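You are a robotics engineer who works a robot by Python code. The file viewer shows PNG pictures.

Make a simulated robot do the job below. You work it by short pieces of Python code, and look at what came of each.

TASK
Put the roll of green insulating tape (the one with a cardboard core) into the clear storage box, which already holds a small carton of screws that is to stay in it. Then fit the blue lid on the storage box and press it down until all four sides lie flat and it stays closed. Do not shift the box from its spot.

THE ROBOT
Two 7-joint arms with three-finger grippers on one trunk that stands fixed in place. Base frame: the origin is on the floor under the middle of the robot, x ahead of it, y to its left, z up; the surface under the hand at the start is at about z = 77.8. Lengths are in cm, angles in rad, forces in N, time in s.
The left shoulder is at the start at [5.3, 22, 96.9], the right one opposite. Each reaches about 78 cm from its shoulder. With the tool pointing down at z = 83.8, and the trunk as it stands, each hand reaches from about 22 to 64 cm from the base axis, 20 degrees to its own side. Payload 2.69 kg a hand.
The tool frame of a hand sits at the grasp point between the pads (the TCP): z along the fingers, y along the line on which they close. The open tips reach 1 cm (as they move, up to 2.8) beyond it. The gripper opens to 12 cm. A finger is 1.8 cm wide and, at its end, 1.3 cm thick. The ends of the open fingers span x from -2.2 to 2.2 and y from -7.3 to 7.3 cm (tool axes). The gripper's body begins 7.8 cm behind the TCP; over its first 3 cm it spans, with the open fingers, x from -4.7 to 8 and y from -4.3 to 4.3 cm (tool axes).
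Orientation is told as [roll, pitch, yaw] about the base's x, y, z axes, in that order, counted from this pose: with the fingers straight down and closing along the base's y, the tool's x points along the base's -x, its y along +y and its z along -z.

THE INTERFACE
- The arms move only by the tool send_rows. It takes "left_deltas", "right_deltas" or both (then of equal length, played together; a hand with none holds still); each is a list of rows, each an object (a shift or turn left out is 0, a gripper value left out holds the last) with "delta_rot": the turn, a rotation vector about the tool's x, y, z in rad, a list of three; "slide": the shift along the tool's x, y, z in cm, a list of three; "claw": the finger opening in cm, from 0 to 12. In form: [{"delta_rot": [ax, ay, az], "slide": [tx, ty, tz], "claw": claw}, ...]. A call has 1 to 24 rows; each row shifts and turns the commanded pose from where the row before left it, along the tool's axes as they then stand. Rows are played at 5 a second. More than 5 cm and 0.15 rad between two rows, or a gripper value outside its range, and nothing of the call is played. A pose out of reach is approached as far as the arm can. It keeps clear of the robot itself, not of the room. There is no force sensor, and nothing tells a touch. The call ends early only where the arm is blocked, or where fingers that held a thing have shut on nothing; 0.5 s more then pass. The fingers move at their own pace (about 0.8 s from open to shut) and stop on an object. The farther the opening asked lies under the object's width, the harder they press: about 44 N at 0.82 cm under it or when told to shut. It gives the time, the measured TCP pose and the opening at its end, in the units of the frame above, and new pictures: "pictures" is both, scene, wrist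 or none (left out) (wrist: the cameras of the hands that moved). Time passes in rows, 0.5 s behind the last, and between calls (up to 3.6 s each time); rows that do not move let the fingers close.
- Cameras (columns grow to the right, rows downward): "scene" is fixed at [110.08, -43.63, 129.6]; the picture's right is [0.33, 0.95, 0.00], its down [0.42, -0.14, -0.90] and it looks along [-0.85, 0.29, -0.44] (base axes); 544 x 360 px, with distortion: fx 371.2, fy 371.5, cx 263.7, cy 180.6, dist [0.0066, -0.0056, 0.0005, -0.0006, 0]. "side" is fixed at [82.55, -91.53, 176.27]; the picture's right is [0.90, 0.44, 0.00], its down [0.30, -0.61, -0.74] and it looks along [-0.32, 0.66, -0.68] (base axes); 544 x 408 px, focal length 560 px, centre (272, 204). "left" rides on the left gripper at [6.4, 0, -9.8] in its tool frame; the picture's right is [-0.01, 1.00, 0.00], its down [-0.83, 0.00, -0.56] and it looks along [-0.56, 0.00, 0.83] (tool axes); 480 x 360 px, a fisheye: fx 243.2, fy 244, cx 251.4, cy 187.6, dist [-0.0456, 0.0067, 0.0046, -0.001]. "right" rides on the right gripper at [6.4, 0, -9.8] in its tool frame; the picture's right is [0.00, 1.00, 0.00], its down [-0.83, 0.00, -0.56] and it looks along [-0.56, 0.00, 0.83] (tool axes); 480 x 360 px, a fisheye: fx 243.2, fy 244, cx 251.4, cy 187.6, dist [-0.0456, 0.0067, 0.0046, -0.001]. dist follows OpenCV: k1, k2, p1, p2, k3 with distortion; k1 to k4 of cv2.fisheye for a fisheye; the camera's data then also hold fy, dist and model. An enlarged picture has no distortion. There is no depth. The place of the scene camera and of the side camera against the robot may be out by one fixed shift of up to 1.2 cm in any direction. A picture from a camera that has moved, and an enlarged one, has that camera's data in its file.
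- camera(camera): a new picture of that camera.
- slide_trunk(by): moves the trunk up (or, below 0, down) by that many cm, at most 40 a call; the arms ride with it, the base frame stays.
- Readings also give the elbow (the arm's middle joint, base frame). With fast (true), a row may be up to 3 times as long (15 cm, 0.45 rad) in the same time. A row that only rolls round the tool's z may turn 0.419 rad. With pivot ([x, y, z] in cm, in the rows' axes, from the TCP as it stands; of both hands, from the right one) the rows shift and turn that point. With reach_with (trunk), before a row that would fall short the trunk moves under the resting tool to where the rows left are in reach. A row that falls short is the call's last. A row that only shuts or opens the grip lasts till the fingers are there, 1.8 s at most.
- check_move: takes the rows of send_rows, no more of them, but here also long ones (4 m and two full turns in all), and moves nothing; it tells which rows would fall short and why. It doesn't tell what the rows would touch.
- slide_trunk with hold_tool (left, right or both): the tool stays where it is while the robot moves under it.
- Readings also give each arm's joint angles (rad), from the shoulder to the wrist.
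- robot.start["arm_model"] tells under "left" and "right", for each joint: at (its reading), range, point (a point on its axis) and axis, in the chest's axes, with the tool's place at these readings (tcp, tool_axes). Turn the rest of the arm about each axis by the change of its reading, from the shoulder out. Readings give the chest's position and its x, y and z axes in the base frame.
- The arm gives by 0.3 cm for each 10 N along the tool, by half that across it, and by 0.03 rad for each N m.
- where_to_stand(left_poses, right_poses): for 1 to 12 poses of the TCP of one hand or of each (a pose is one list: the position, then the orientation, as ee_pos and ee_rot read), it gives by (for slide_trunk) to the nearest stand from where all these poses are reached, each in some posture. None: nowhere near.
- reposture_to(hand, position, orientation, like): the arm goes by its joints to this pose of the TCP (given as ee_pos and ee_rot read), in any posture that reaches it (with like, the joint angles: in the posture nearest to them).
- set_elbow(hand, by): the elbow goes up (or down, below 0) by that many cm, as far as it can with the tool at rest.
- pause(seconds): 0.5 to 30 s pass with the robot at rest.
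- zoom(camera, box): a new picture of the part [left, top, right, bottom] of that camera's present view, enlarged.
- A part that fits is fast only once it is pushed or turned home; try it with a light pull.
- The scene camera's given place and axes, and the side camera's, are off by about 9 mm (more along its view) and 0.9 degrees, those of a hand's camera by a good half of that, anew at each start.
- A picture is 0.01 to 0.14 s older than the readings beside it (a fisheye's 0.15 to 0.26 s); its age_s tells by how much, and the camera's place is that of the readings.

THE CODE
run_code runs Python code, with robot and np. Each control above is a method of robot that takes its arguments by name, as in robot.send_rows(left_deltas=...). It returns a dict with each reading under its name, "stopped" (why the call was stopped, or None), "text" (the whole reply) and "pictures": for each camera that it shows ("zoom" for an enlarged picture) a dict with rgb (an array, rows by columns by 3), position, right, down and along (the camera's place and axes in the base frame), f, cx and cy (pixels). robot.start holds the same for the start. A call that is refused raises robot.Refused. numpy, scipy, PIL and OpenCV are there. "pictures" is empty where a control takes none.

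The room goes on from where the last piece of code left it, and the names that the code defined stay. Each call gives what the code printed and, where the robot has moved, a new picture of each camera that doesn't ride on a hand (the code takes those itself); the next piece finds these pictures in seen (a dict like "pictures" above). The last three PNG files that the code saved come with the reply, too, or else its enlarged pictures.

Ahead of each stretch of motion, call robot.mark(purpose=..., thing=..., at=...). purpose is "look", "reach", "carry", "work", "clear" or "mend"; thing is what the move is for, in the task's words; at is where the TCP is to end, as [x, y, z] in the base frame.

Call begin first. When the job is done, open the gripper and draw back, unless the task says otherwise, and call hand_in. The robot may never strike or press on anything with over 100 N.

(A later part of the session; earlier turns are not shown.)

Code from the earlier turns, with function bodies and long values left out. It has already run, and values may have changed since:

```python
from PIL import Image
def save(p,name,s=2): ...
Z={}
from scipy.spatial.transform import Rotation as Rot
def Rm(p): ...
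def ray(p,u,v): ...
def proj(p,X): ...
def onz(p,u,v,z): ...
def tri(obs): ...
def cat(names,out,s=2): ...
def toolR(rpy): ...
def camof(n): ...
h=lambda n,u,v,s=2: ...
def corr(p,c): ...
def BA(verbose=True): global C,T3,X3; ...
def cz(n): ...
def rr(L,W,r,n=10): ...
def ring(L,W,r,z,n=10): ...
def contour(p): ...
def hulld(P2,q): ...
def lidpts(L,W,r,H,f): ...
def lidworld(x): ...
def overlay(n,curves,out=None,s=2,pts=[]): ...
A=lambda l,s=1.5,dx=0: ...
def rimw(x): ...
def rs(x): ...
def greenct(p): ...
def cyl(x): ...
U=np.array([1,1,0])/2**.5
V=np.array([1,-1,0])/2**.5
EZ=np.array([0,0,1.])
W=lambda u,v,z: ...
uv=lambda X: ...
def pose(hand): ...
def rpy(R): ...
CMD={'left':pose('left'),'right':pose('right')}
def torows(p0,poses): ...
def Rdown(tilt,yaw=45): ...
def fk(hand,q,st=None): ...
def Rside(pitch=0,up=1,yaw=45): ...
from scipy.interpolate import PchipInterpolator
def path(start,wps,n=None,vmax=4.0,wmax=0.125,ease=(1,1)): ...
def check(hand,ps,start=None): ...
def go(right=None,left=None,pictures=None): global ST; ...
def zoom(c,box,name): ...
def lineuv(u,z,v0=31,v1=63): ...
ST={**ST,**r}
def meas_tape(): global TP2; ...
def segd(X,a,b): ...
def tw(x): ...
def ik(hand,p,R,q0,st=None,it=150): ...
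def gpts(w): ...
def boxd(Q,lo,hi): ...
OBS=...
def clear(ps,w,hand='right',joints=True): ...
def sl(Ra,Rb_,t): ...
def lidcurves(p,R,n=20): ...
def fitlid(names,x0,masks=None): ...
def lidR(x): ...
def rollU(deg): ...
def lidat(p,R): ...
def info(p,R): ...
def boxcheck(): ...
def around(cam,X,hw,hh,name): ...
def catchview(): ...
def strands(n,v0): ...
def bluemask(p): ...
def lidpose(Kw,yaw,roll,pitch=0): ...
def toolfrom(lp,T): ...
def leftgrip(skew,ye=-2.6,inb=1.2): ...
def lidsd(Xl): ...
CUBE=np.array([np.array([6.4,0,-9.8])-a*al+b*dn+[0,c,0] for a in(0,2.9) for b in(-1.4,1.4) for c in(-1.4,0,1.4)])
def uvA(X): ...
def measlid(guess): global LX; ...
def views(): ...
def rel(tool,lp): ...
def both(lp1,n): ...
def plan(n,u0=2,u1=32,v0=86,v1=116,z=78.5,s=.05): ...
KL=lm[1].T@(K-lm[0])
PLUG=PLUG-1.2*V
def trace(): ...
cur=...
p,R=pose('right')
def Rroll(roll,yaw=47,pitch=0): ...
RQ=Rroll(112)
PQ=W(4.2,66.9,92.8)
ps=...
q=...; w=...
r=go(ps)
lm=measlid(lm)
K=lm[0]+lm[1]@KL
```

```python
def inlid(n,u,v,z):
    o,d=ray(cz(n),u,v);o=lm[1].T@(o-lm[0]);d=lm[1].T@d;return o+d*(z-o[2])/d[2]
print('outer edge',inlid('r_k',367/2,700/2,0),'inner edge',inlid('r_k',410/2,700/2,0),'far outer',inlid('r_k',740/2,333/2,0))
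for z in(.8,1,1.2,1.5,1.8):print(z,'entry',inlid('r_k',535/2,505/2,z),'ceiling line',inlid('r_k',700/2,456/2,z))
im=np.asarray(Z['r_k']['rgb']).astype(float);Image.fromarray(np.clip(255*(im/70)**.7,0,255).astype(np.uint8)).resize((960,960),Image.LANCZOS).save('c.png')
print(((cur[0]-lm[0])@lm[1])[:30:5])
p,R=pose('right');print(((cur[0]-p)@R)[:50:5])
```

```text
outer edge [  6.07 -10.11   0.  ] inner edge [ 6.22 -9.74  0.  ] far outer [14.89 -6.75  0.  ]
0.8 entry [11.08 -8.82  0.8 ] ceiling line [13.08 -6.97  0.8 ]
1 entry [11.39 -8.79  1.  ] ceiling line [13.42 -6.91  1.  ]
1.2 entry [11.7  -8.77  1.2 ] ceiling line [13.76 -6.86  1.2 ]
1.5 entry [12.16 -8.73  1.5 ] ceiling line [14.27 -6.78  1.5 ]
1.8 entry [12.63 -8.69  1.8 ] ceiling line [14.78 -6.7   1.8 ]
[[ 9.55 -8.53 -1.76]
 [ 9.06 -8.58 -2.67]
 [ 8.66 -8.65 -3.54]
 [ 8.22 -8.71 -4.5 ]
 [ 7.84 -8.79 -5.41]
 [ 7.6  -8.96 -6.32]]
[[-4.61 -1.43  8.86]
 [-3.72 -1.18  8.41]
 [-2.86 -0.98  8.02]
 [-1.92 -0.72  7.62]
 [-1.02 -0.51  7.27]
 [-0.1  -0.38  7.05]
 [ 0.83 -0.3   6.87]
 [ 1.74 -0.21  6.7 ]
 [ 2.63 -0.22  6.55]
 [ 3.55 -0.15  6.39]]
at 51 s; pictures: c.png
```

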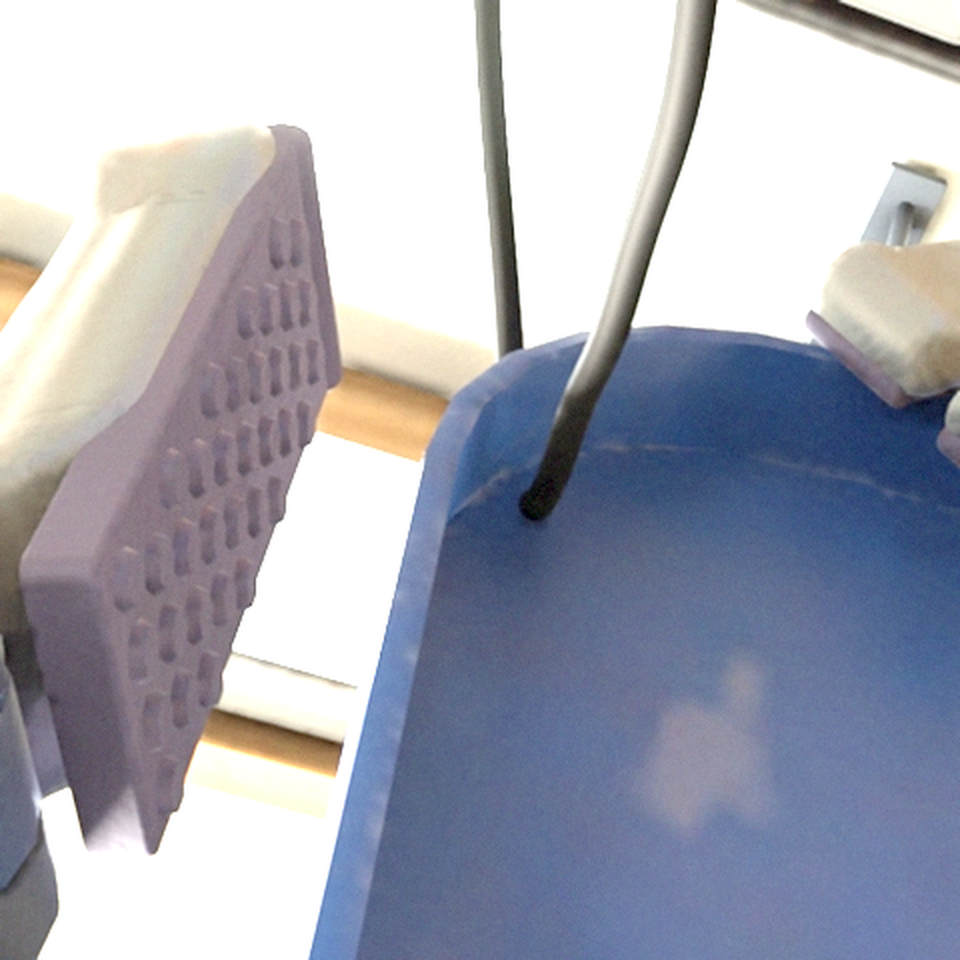

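```python
PQ2=PQ+RQ@np.array([0,-0.4,6.3])+0.25*EZ
ps=path(CMD['right'],[(PQ2,RQ)],n=5)+[[PQ2,RQ,0]]
Xg=np.vstack([gpts(5),CUBE])@RQ.T+PQ2;print('lid clr',lidsd((Xg-lm[0])@lm[1]).min())
robot.mark(purpose='mend',thing='meter lead caught on the blue lid',at=[float(a) for a in PQ2])
r=go(ps)
def look2():
    global lm
    lm=measlid(lm);print('left grip',ST['left_grip_width'],'left tip in lid',lm[1].T@(pose('left')[0]+2.83*pose('left')[1][:,2]-lm[0]))
    Z['r14']=robot.camera(camera='right')['pictures']['right'];Z['l14']=robot.camera(camera='left')['pictures']['left'];cat(['r14','l14'],'b.png',1.6)
    K=lm[0]+lm[1]@KL;around('scene',K-5*EZ-3*U,68,45,'sc_c1');around('side',K-4*EZ-3*U,64,48,'side_c1');cat(['sc_c1','side_c1'],'a.png',1.5)
look2()
```

```text
lid clr 0.9404603107190694
right t 53.9 uvz [10.44 67.09 93.44] err [-0.07  0.04  0.24] [-0.42 -0.14 -0.12] grip 0.09 q [2.416, 1.347, 0.948, 1.262, 0.305, -0.96, -2.22] elbow [13.9, -49.84, 98.92]
lid uvz [ 3.04 57.73 98.59] yaw,roll,pitch [47.33 -3.97 -1.45] res 0.39
left grip 2.37 left tip in lid [13.53 -4.52  1.08]
at 54 s; pictures: scene, side, b.png, a.png
```

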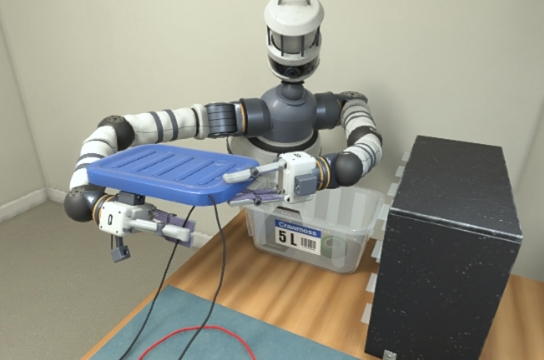

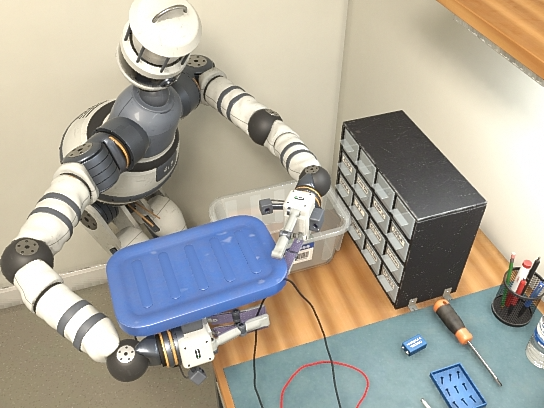

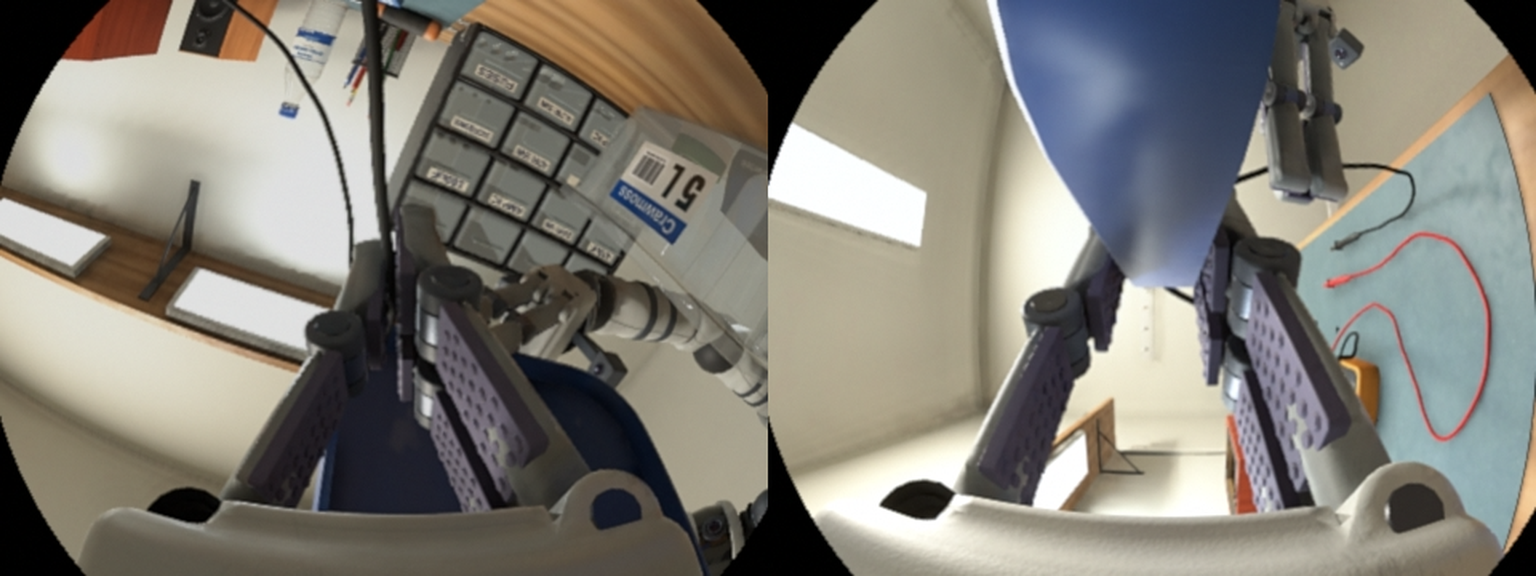

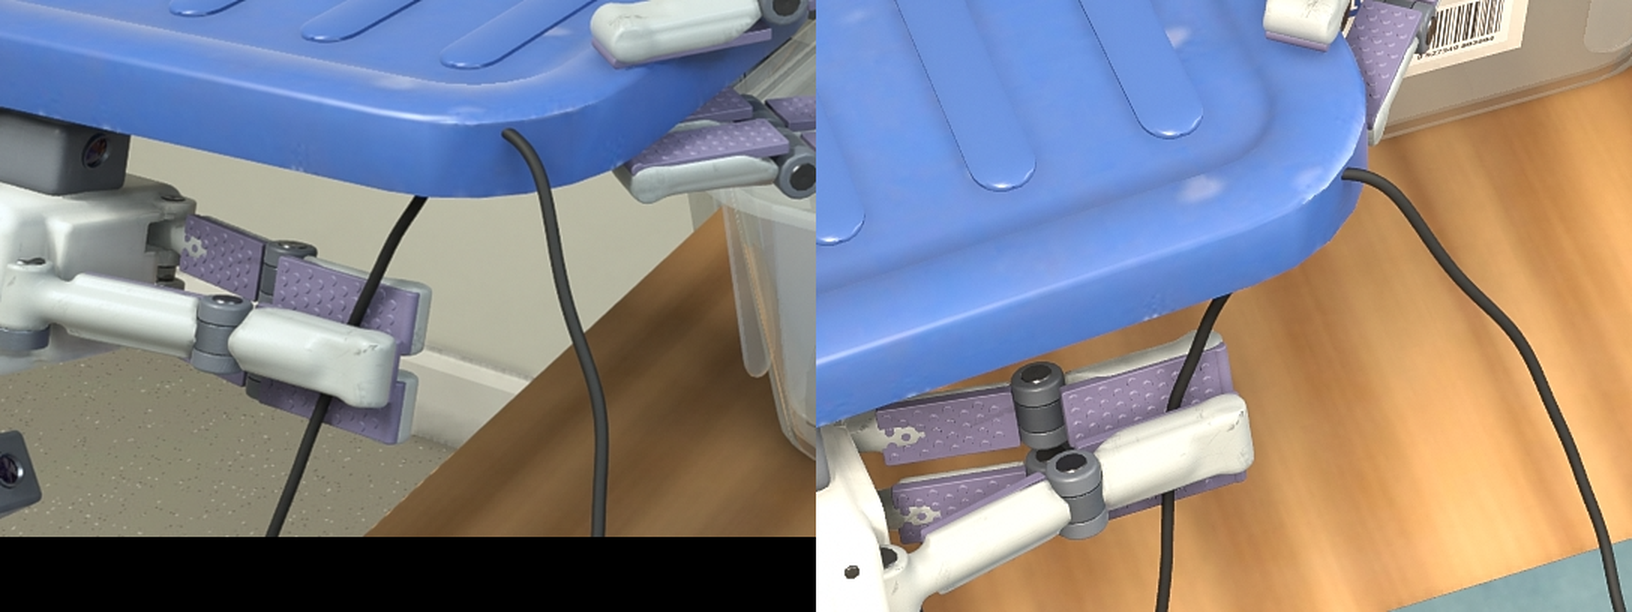

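```python
R2=Rroll(120,38.5,4.5);PQ3=W(11.6,70.8,91.7)-0.8*R2[:,2]
Xg=np.vstack([gpts(0.3),CUBE])@R2.T+PQ3;print('lid clr',lidsd((Xg-lm[0])@lm[1]).min(),uv(PQ3-22*R2[:,2]),boxd(uvA(Xg),*OBS['table']))
ps=path(CMD['right'],[(PQ3,R2)],n=8);check('right',ps)
robot.mark(purpose='mend',thing='meter lead caught on the blue lid',at=[float(a) for a in PQ3])
r=go(ps);look2()
```

```text
lid clr 1.3863832081465528 [-10.98  68.23  93.49] 6.511972376586608
8 rows; max step 0.7 0.038
every row is in reach
right t 56.0 uvz [10.8  70.68 92.03] err [-0.   -0.03  0.27] [-0.27 -0.1  -0.24] grip 0.09 q [2.412, 1.323, 0.946, 1.237, 0.269, -0.801, -2.318] elbow [14.89, -49.72, 99.03]
lid uvz [ 3.04 57.72 98.56] yaw,roll,pitch [47.2  -3.97 -1.55] res 0.37
left grip 2.37 left tip in lid [13.53 -4.49  1.09]
at 56 s; pictures: scene, side, b.png, a.png
```

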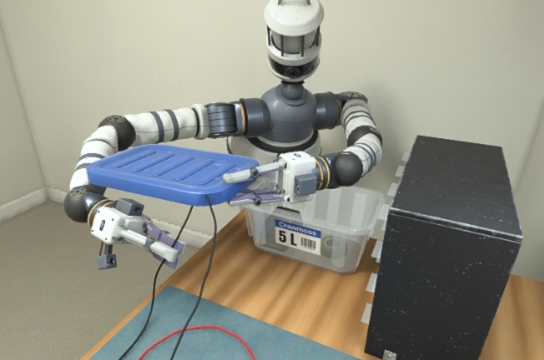

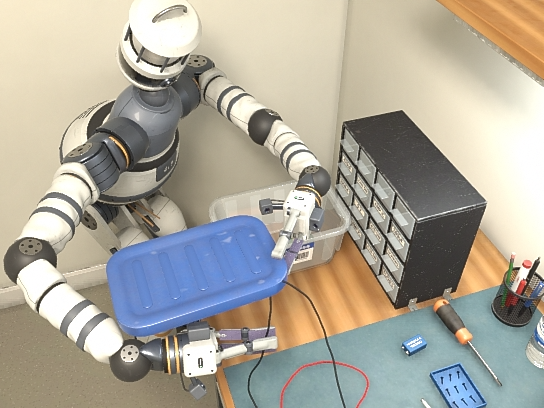

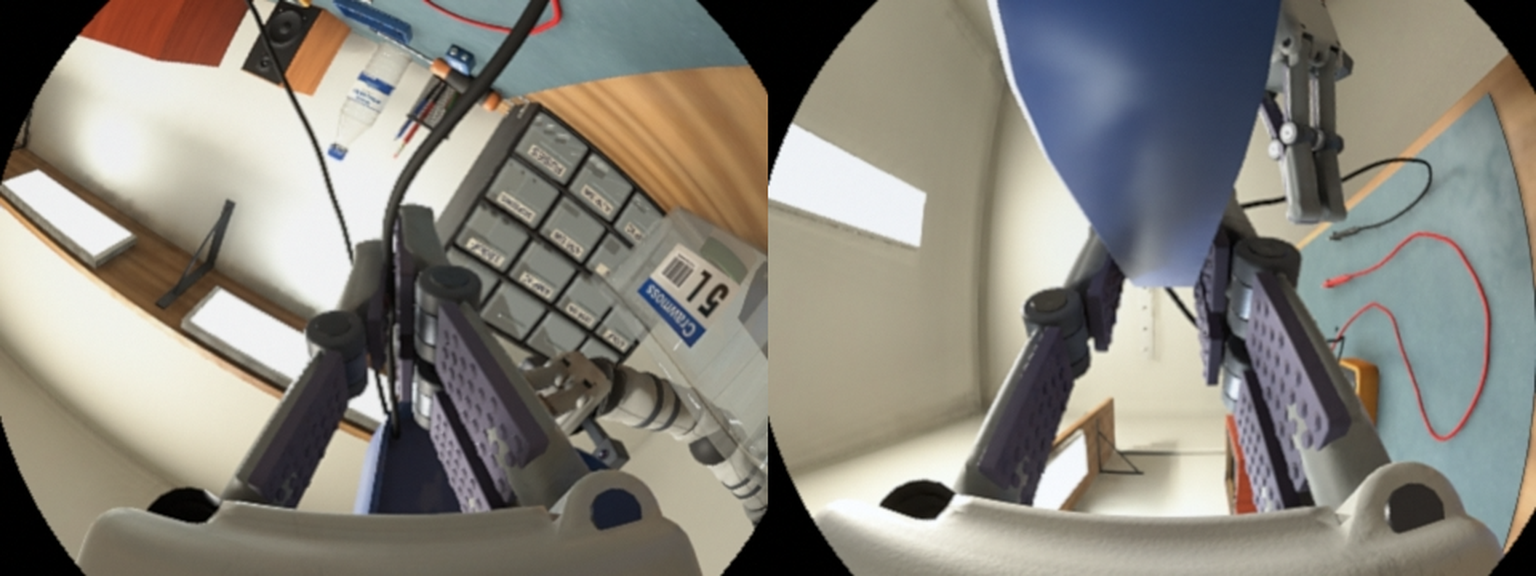

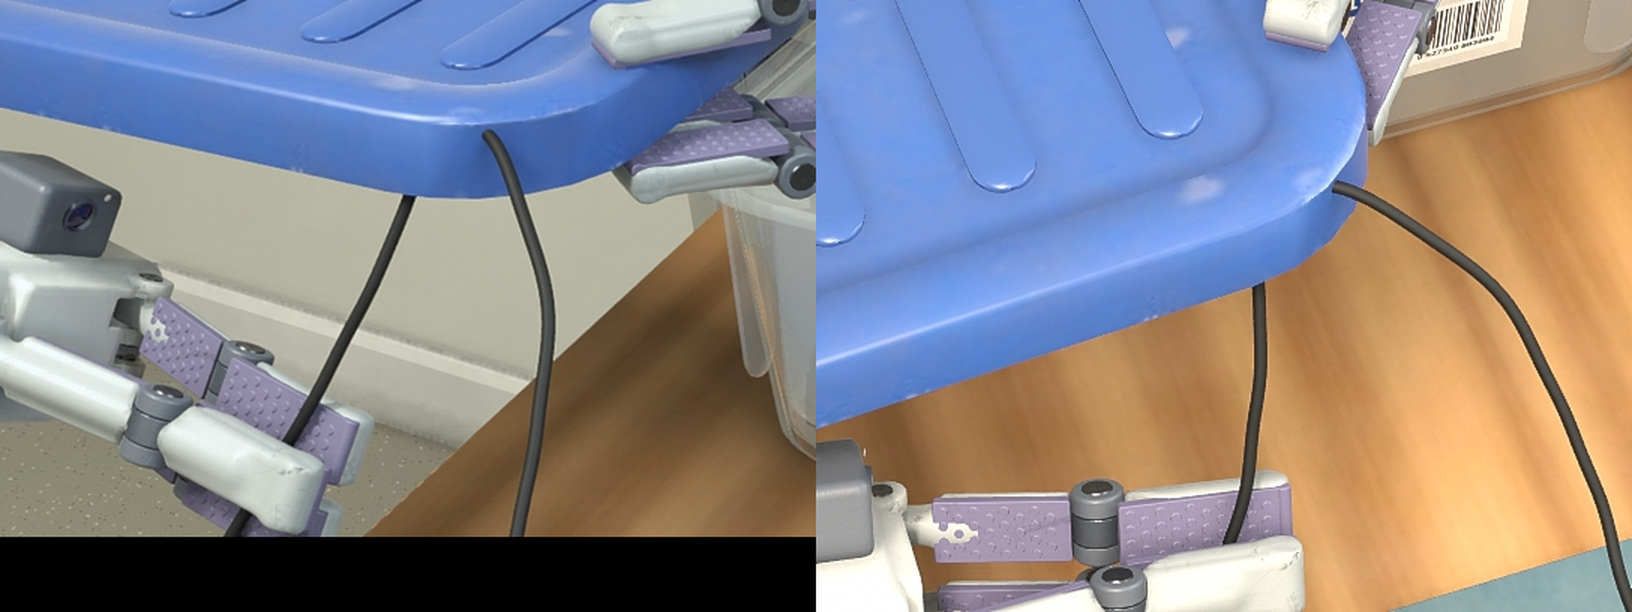

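```python
def trace2(n1,n2,poly1,poly2,s=1.5):
    def dens(p):
        p=np.array(p,float)/s;d=np.r_[0,np.cumsum(np.linalg.norm(np.diff(p,axis=0),axis=1))];return PchipInterpolator(d,p)(np.linspace(0,d[-1],300))
    a=dens(poly1);b=dens(np.array(poly2)-[816,0]);c1,c2=cz(n1),cz(n2);D=np.array([ray(c1,*x)[1] for x in a]);pts=[]
    for x in b[::15]:
        o,d=ray(c2,*x);f=D@np.cross(d,c1['position']-o);k=np.flatnonzero(f[:-1]*f[1:]<0)
        if len(k):pts.append(tri([(c2,*x),(c1,*a[k[0]])])[0])
    return np.array(pts)
K,e=tri([(cz('sc_c1'),487/1.5,134/1.5),(cz('side_c1'),(1334-816)/1.5,188/1.5)]);print(lm[1].T@(K-lm[0]),e)
o_=trace2('sc_c1','side_c1',[(487,134),(500,150),(515,190),(533,240),(545,290),(547,340),(540,410),(528,475),(518,535)],[(1334,188),(1370,200),(1420,229),(1470,264),(1505,297),(1535,352),(1568,425),(1600,510),(1612,560),(1625,605)])
def rep(c,K):
    c=np.vstack([K,c]);s=np.r_[0,np.cumsum(np.linalg.norm(np.diff(c,axis=0),axis=1))];d=np.diff(c,axis=0);d/=np.linalg.norm(d,axis=1)[:,None]
    print(np.c_[s[1:],(c[1:]-lm[0])@lm[1],d@lm[1]])
rep(o_,K);rep(cur[1][::4],lm[0]+lm[1]@KL)
around('right',K,35,35,'r_k');im=np.asarray(Z['r_k']['rgb']).astype(float);Image.fromarray(np.clip(255*(im/120)**.7,0,255).astype(np.uint8)).resize((960,960),Image.LANCZOS).save('c.png')
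p,R=pose('right');around('left',p,40,40,'l_k');around('right',p+R[:,2],35,35,'r_k2');cat(['l_k','r_k2'],'b.png',1.6)
```

```text
[12.72 -9.12  1.85] [0.01, 0.01]
[[  0.25  12.78  -8.97   1.66   0.21   0.61  -0.77]
 [  0.97  13.34  -9.39   1.52   0.79  -0.59  -0.19]
 [  1.68  13.84  -9.89   1.38   0.69  -0.7   -0.19]
 [  2.4   14.31 -10.35   1.1    0.66  -0.64  -0.39]
 [  3.13  14.79 -10.74   0.71   0.66  -0.53  -0.54]
 [  3.88  15.27 -11.13   0.28   0.64  -0.52  -0.57]
 [  4.62  15.71 -11.52  -0.16   0.6   -0.54  -0.6 ]
 [  5.35  16.1  -11.97  -0.59   0.54  -0.61  -0.58]
 [  6.08  16.39 -12.41  -1.08   0.4   -0.61  -0.69]
 [  6.86  16.6  -12.79  -1.74   0.27  -0.48  -0.83]
 [  7.62  16.76 -13.22  -2.34   0.2   -0.57  -0.79]
 [  8.34  16.89 -13.68  -2.89   0.19  -0.63  -0.75]
 [  9.08  17.01 -14.14  -3.45   0.16  -0.63  -0.76]
 [  9.82  17.1  -14.61  -4.     0.13  -0.64  -0.75]
 [ 10.57  17.2  -15.07  -4.6    0.13  -0.6   -0.79]
 [ 11.3   17.29 -15.51  -5.18   0.13  -0.6   -0.79]]
[[  2.62  14.8   -9.48   0.2    0.8   -0.13  -0.59]
 [  3.46  15.11  -9.78  -0.53   0.37  -0.35  -0.86]
 [  4.33  15.44 -10.1   -1.26   0.38  -0.38  -0.85]
 [  5.29  15.86 -10.39  -2.07   0.44  -0.3   -0.85]
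 [  6.35  16.4  -10.71  -2.92   0.51  -0.31  -0.8 ]
 [  7.36  16.91 -11.04  -3.74   0.5   -0.32  -0.81]
 [  8.24  17.23 -11.36  -4.49   0.36  -0.37  -0.86]
 [  9.01  17.41 -11.7   -5.15   0.24  -0.45  -0.86]
 [  9.76  17.54 -12.04  -5.81   0.17  -0.44  -0.88]
 [ 10.51  17.69 -12.41  -6.44   0.2   -0.5   -0.84]
 [ 11.23  17.82 -12.8   -7.03   0.18  -0.54  -0.83]
 [ 11.96  17.93 -13.17  -7.66   0.15  -0.51  -0.85]
 [ 12.65  18.   -13.56  -8.22   0.09  -0.57  -0.82]
 [ 13.35  18.09 -13.97  -8.78   0.13  -0.59  -0.79]
 [ 14.05  18.16 -14.35  -9.36   0.1   -0.54  -0.84]
 [ 14.7   18.16 -14.81  -9.82   0.01  -0.7   -0.71]]
at 56 s; pictures: c.png, b.png
```

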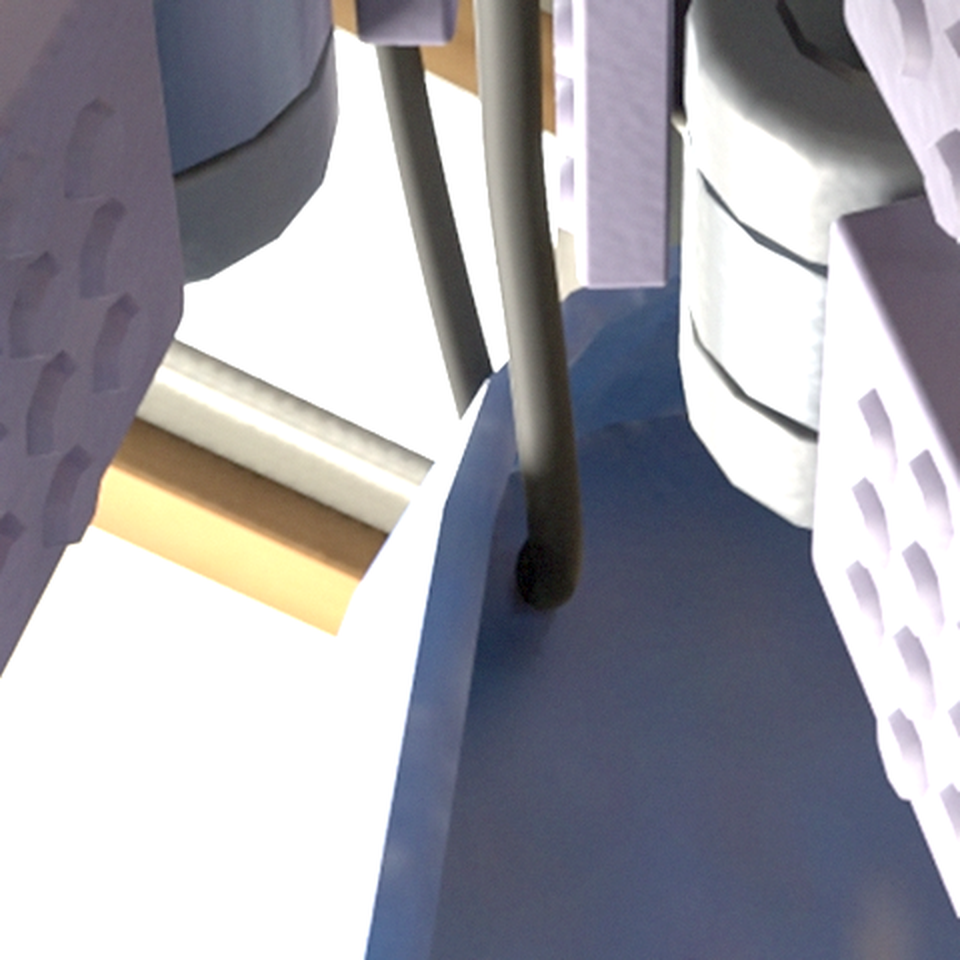

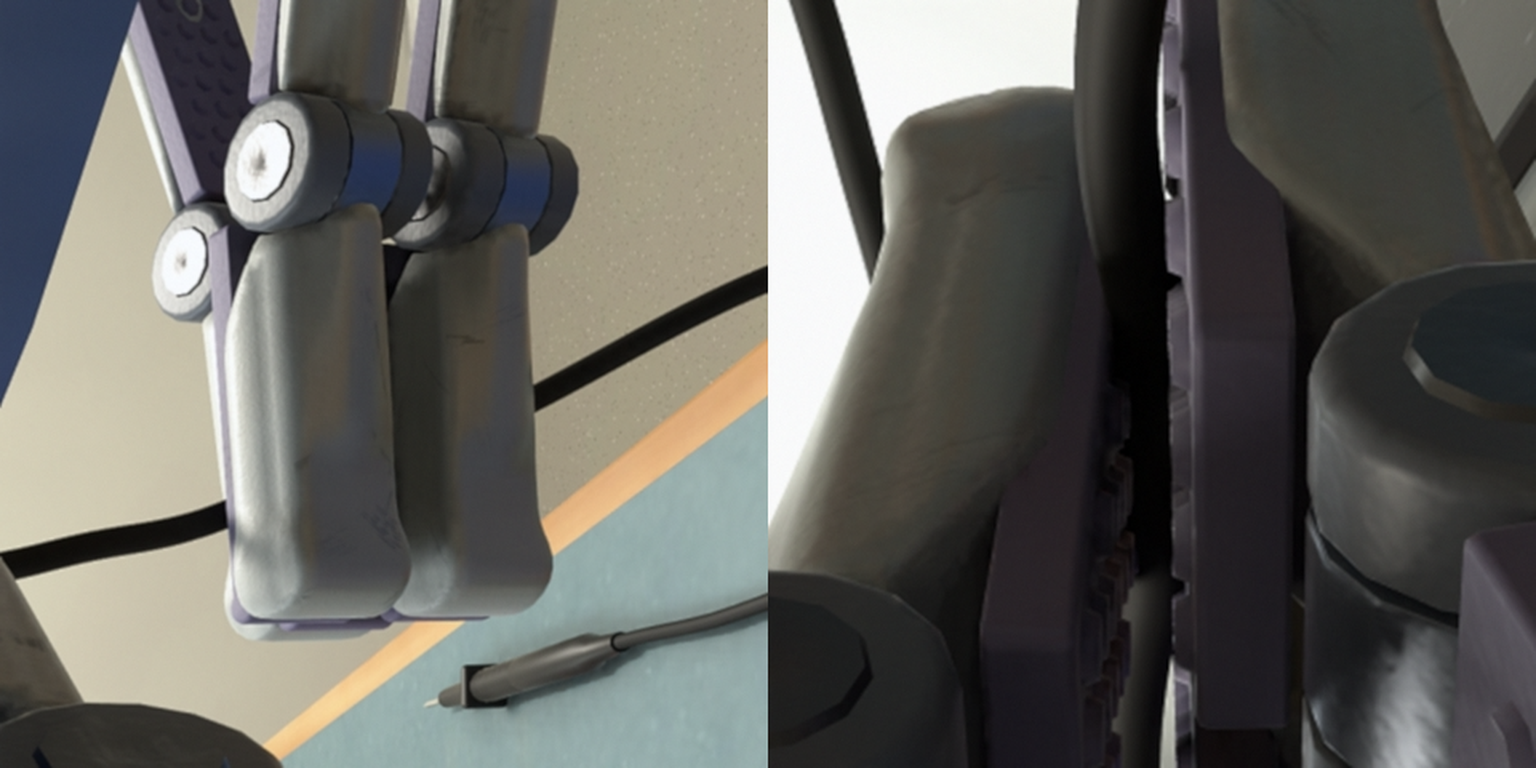

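```python
around('left',PLUG,40,40,'l_m0')
R3=Rroll(122,32,12.5);PQ4=W(11.6,73.6,88.9)-0.8*R3[:,2]
Xg=np.vstack([gpts(0.3),CUBE])@R3.T+PQ4;print('lid clr',lidsd((Xg-lm[0])@lm[1]).min(),uv(PQ4-22*R3[:,2]),boxd(uvA(Xg),*OBS['table']))
ps=path(CMD['right'],[(PQ4,R3)],n=10);check('right',ps)
robot.mark(purpose='mend',thing='meter lead caught on the blue lid',at=[float(a) for a in PQ4])
r=go(ps);look2()
around('left',PLUG,40,40,'l_m');cat(['l_m0','l_m'],'c.png',1.5)
```

```text
lid clr 0.9847617366742676 [-10.09  68.59  93.83] 5.74994052874837
10 rows; max step 0.5 0.024
every row is in reach
right t 58.4 uvz [10.96 73.41 89.49] err [ 0.12 -0.01  0.42] [-0.32 -0.52 -0.34] grip 0.09 q [2.452, 1.283, 0.88, 1.216, 0.155, -0.665, -2.238] elbow [15.4, -49.67, 99.63]
lid uvz [ 3.12 57.85 98.44] yaw,roll,pitch [47.39 -3.36 -1.66] res 0.36
left grip 2.37 left tip in lid [13.44 -4.45  1.16]
at 58 s; pictures: scene, side, b.png, a.png, c.png
```

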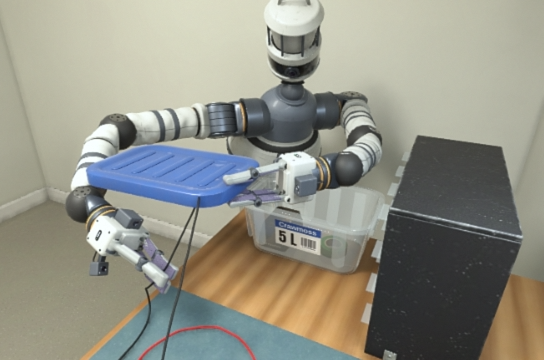

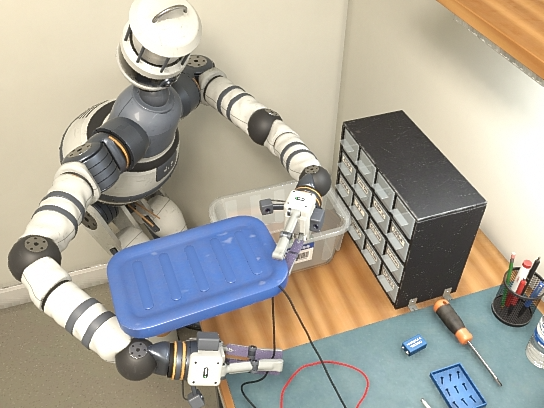

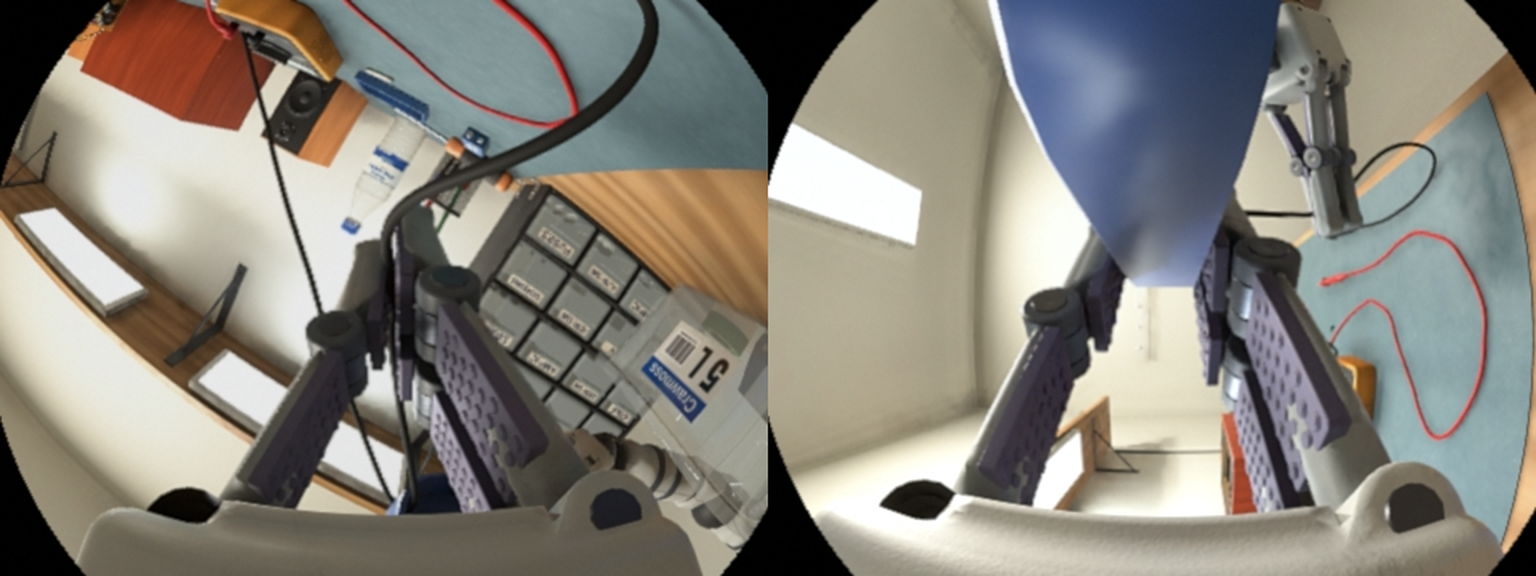

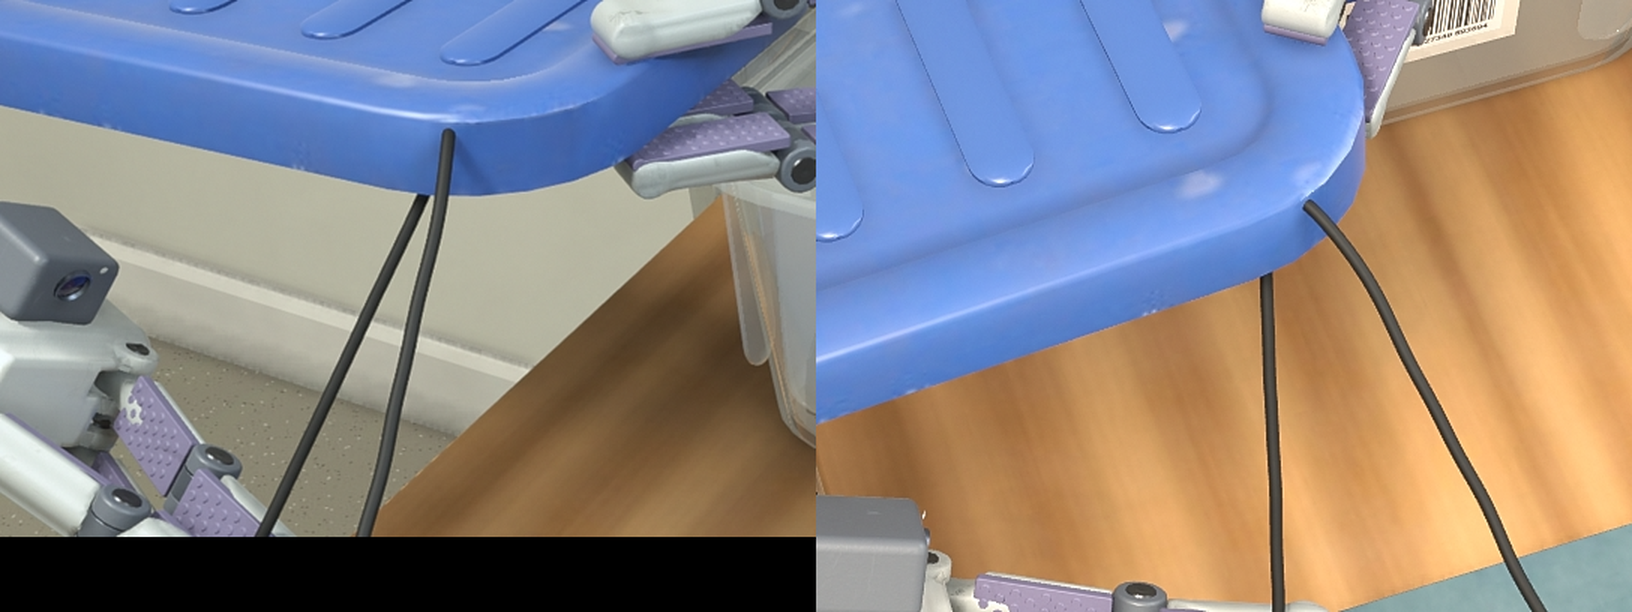

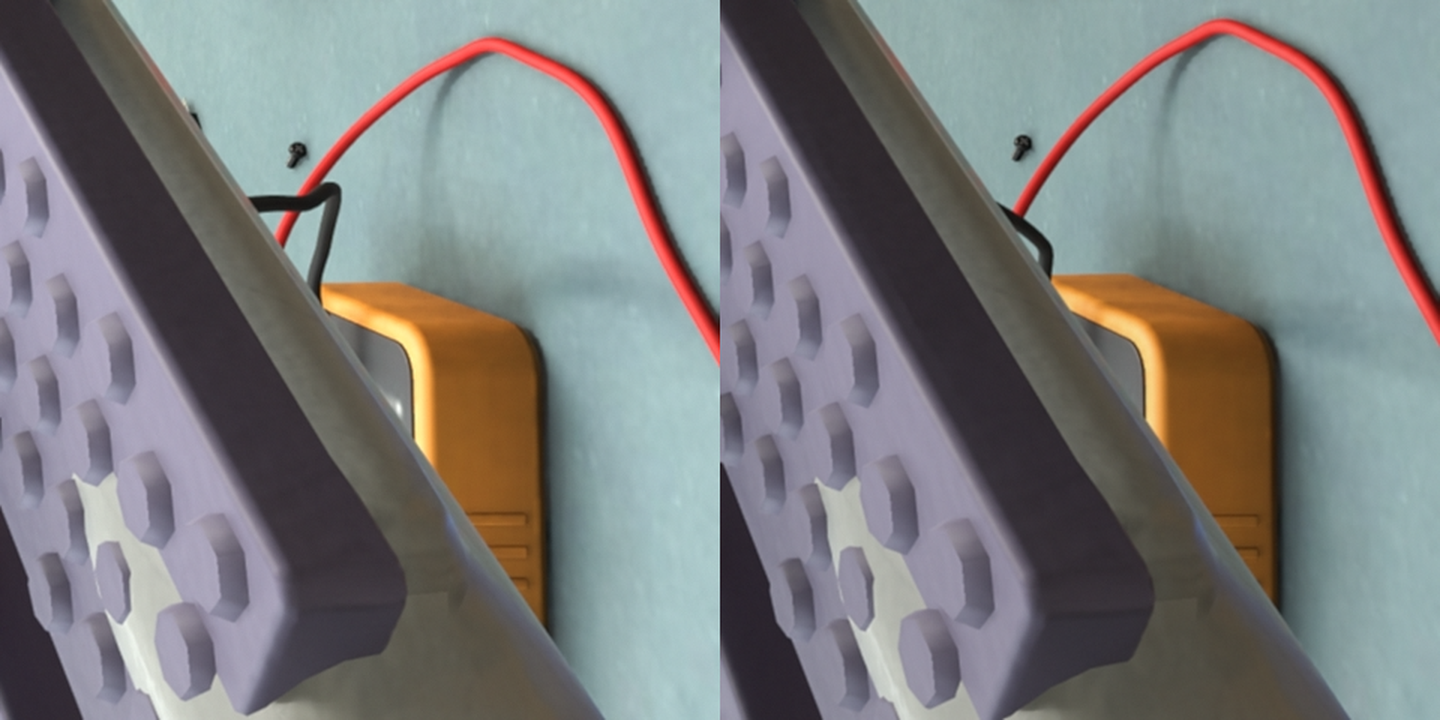

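```python
R4=Rroll(122,40,-3);PQ5=W(6,69.8,93.3)
ps=path(CMD['right'],[(PQ4+1.5*EZ-.8*V,Rroll(122,34,9))],n=3,ease=(1,0));ps+=[[ps[-1][0],ps[-1][1],7.0]]
ps+=path(ps[-1],[(PQ5,R4)],n=6)
for b in ps[3:]:
    Xg=np.vstack([gpts(7),CUBE])@b[1].T+b[0];print(lidsd((Xg-lm[0])@lm[1]).min().round(1),end=' ')
check('right',ps)
robot.mark(purpose='mend',thing='meter lead caught on the blue lid',at=[float(a) for a in PQ5])
r=go(ps);look2()
K=lm[0]+lm[1]@np.array([11.9,-9.5,1.8])
around('scene',K-3*EZ+2*V,45,30,'sc_c1');around('side',K-3*EZ+2*V,45,34,'side_c1');cat(['sc_c1','side_c1'],'a.png',1.5)
around('right',K-3*EZ+2*V,55,55,'r_k');save(Z['r_k'],'c.png',2)
```

```text
0.5 0.6 1.5 1.4 1.3 1.2 1.1 10 rows; max step 1.71 0.064
every row is in reach
right t 61.9 uvz [ 5.95 69.72 93.34] err [-0.05 -0.08  0.04] [-0.32 -0.26 -0.48] grip 6.96 q [2.384, 1.445, 0.984, 1.25, 0.344, -0.942, -2.442] elbow [11.17, -50.39, 97.54]
lid uvz [ 3.05 57.76 98.47] yaw,roll,pitch [47.45 -3.96 -1.81] res 0.41
left grip 2.37 left tip in lid [13.51 -4.46  1.06]
at 62 s; pictures: scene, side, b.png, a.png, c.png
```

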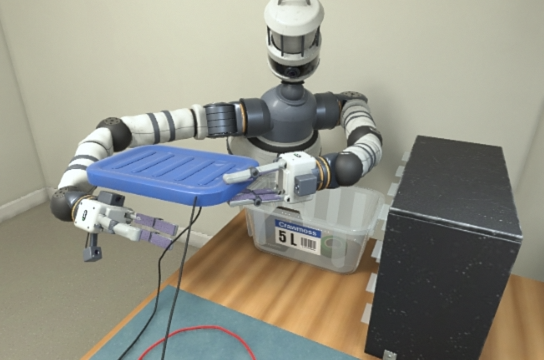

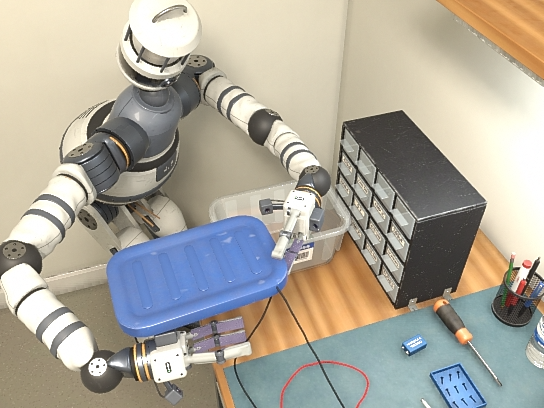

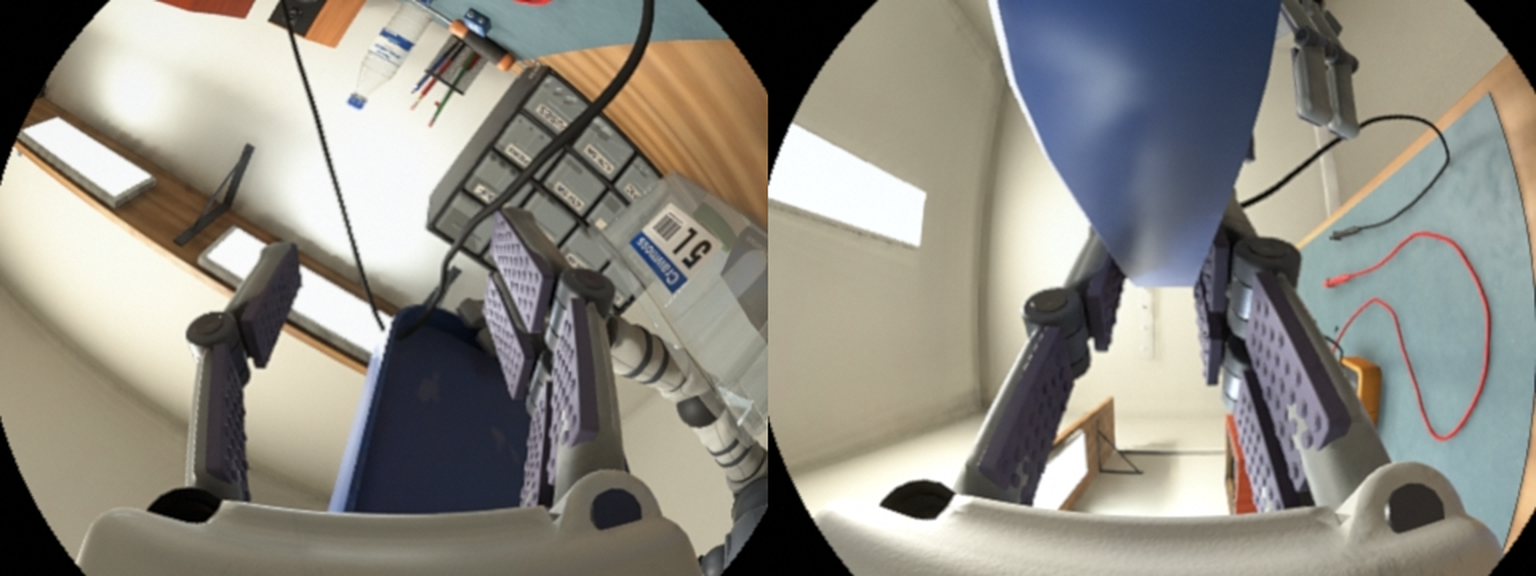

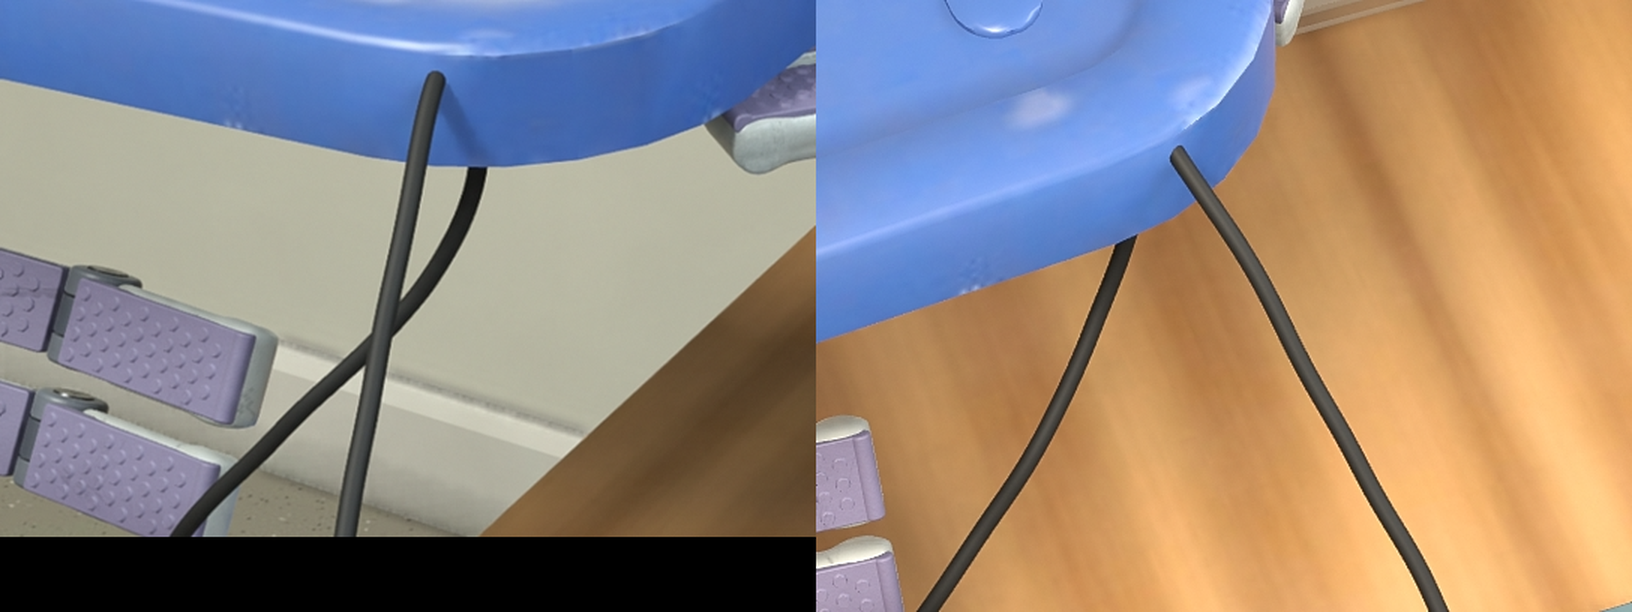

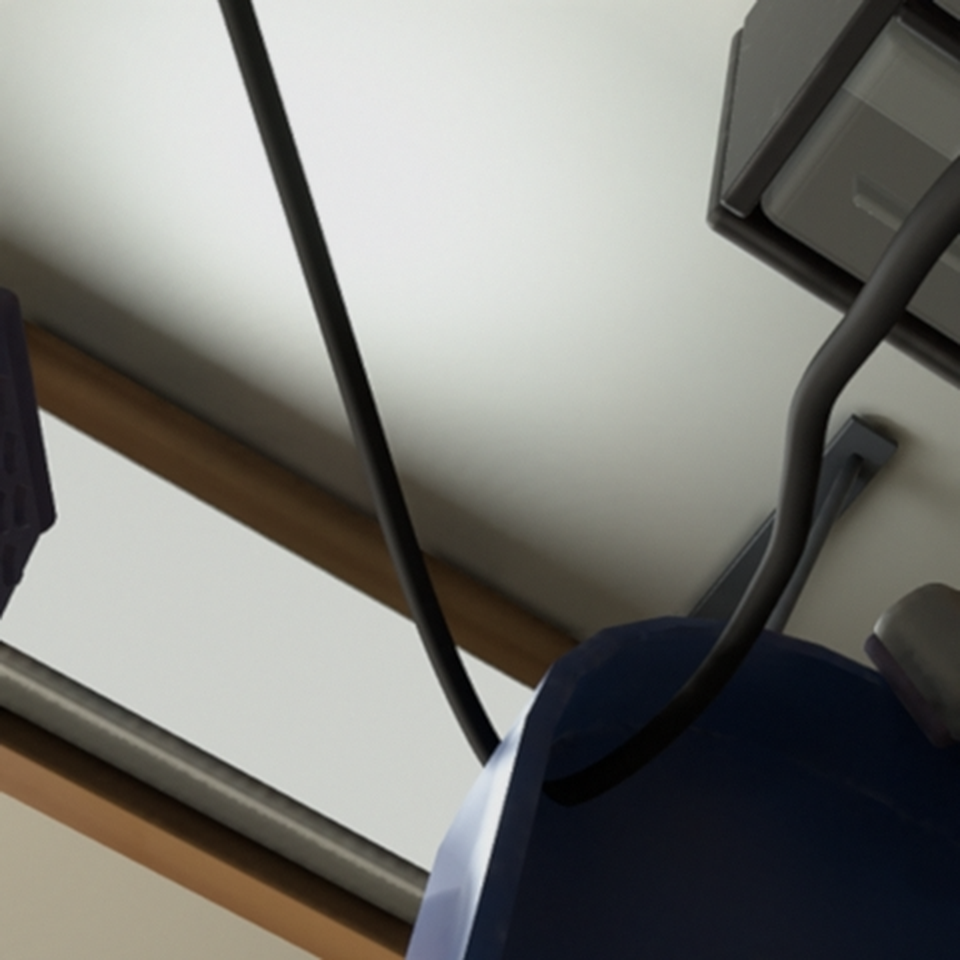

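```python
K,e=tri([(cz('sc_c1'),436/1.5,78/1.5),(cz('side_c1'),(1177-816)/1.5,153/1.5)]);KL=lm[1].T@(K-lm[0]);print(KL,uv(K),e)
OUT=trace2('sc_c1','side_c1',[(436,78),(424,120),(411,200),(394,290),(372,390),(357,470),(346,535)],[(1177,153),(1210,203),(1255,274),(1290,345),(1325,410),(1365,485),(1410,555),(1437,608)])
INN=trace2('sc_c1','side_c1',[(477,168),(468,210),(445,260),(405,312),(360,355),(300,412),(240,470),(200,510),(182,535)],[(1127,240),(1108,295),(1075,375),(1035,450),(990,520),(950,578),(928,608)])
print(uvA(OUT));print(uvA(INN))
overlay('r_k',[],pts=list(OUT)+list(INN))
```

```text
[11.42 -9.78  1.72] [ 14.79  66.91 101.22] [0.0, 0.0]
[[ 14.93  67.34 101.04]
 [ 15.08  67.74 100.8 ]
 [ 15.24  68.12 100.54]
 [ 15.4   68.49 100.26]
 [ 15.55  68.85  99.97]
 [ 15.67  69.2   99.65]
 [ 15.79  69.55  99.32]
 [ 15.89  69.9   98.97]
 [ 16.01  70.26  98.65]
 [ 16.12  70.63  98.38]
 [ 16.24  71.    98.09]
 [ 16.36  71.36  97.77]
 [ 16.48  71.72  97.47]
 [ 16.61  72.07  97.15]
 [ 16.74  72.44  96.84]
 [ 16.9   72.81  96.58]]
[[14.2  65.77 97.45]
 [14.03 65.88 97.03]
 [13.84 66.01 96.63]
 [13.64 66.16 96.28]
 [13.43 66.33 95.96]
 [13.21 66.51 95.64]
 [12.97 66.69 95.36]
 [12.73 66.88 95.09]
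 [12.48 67.05 94.8 ]
 [12.23 67.19 94.51]
 [11.97 67.34 94.21]
 [11.71 67.47 93.91]
 [11.43 67.6  93.59]
 [11.16 67.72 93.28]
 [10.89 67.81 92.96]
 [10.61 67.91 92.64]
 [10.32 68.02 92.32]
 [10.04 68.1  91.99]
 [ 9.76 68.2  91.67]
 [ 9.47 68.28 91.33]]
at 62 s; pictures: r_k_o.png
```

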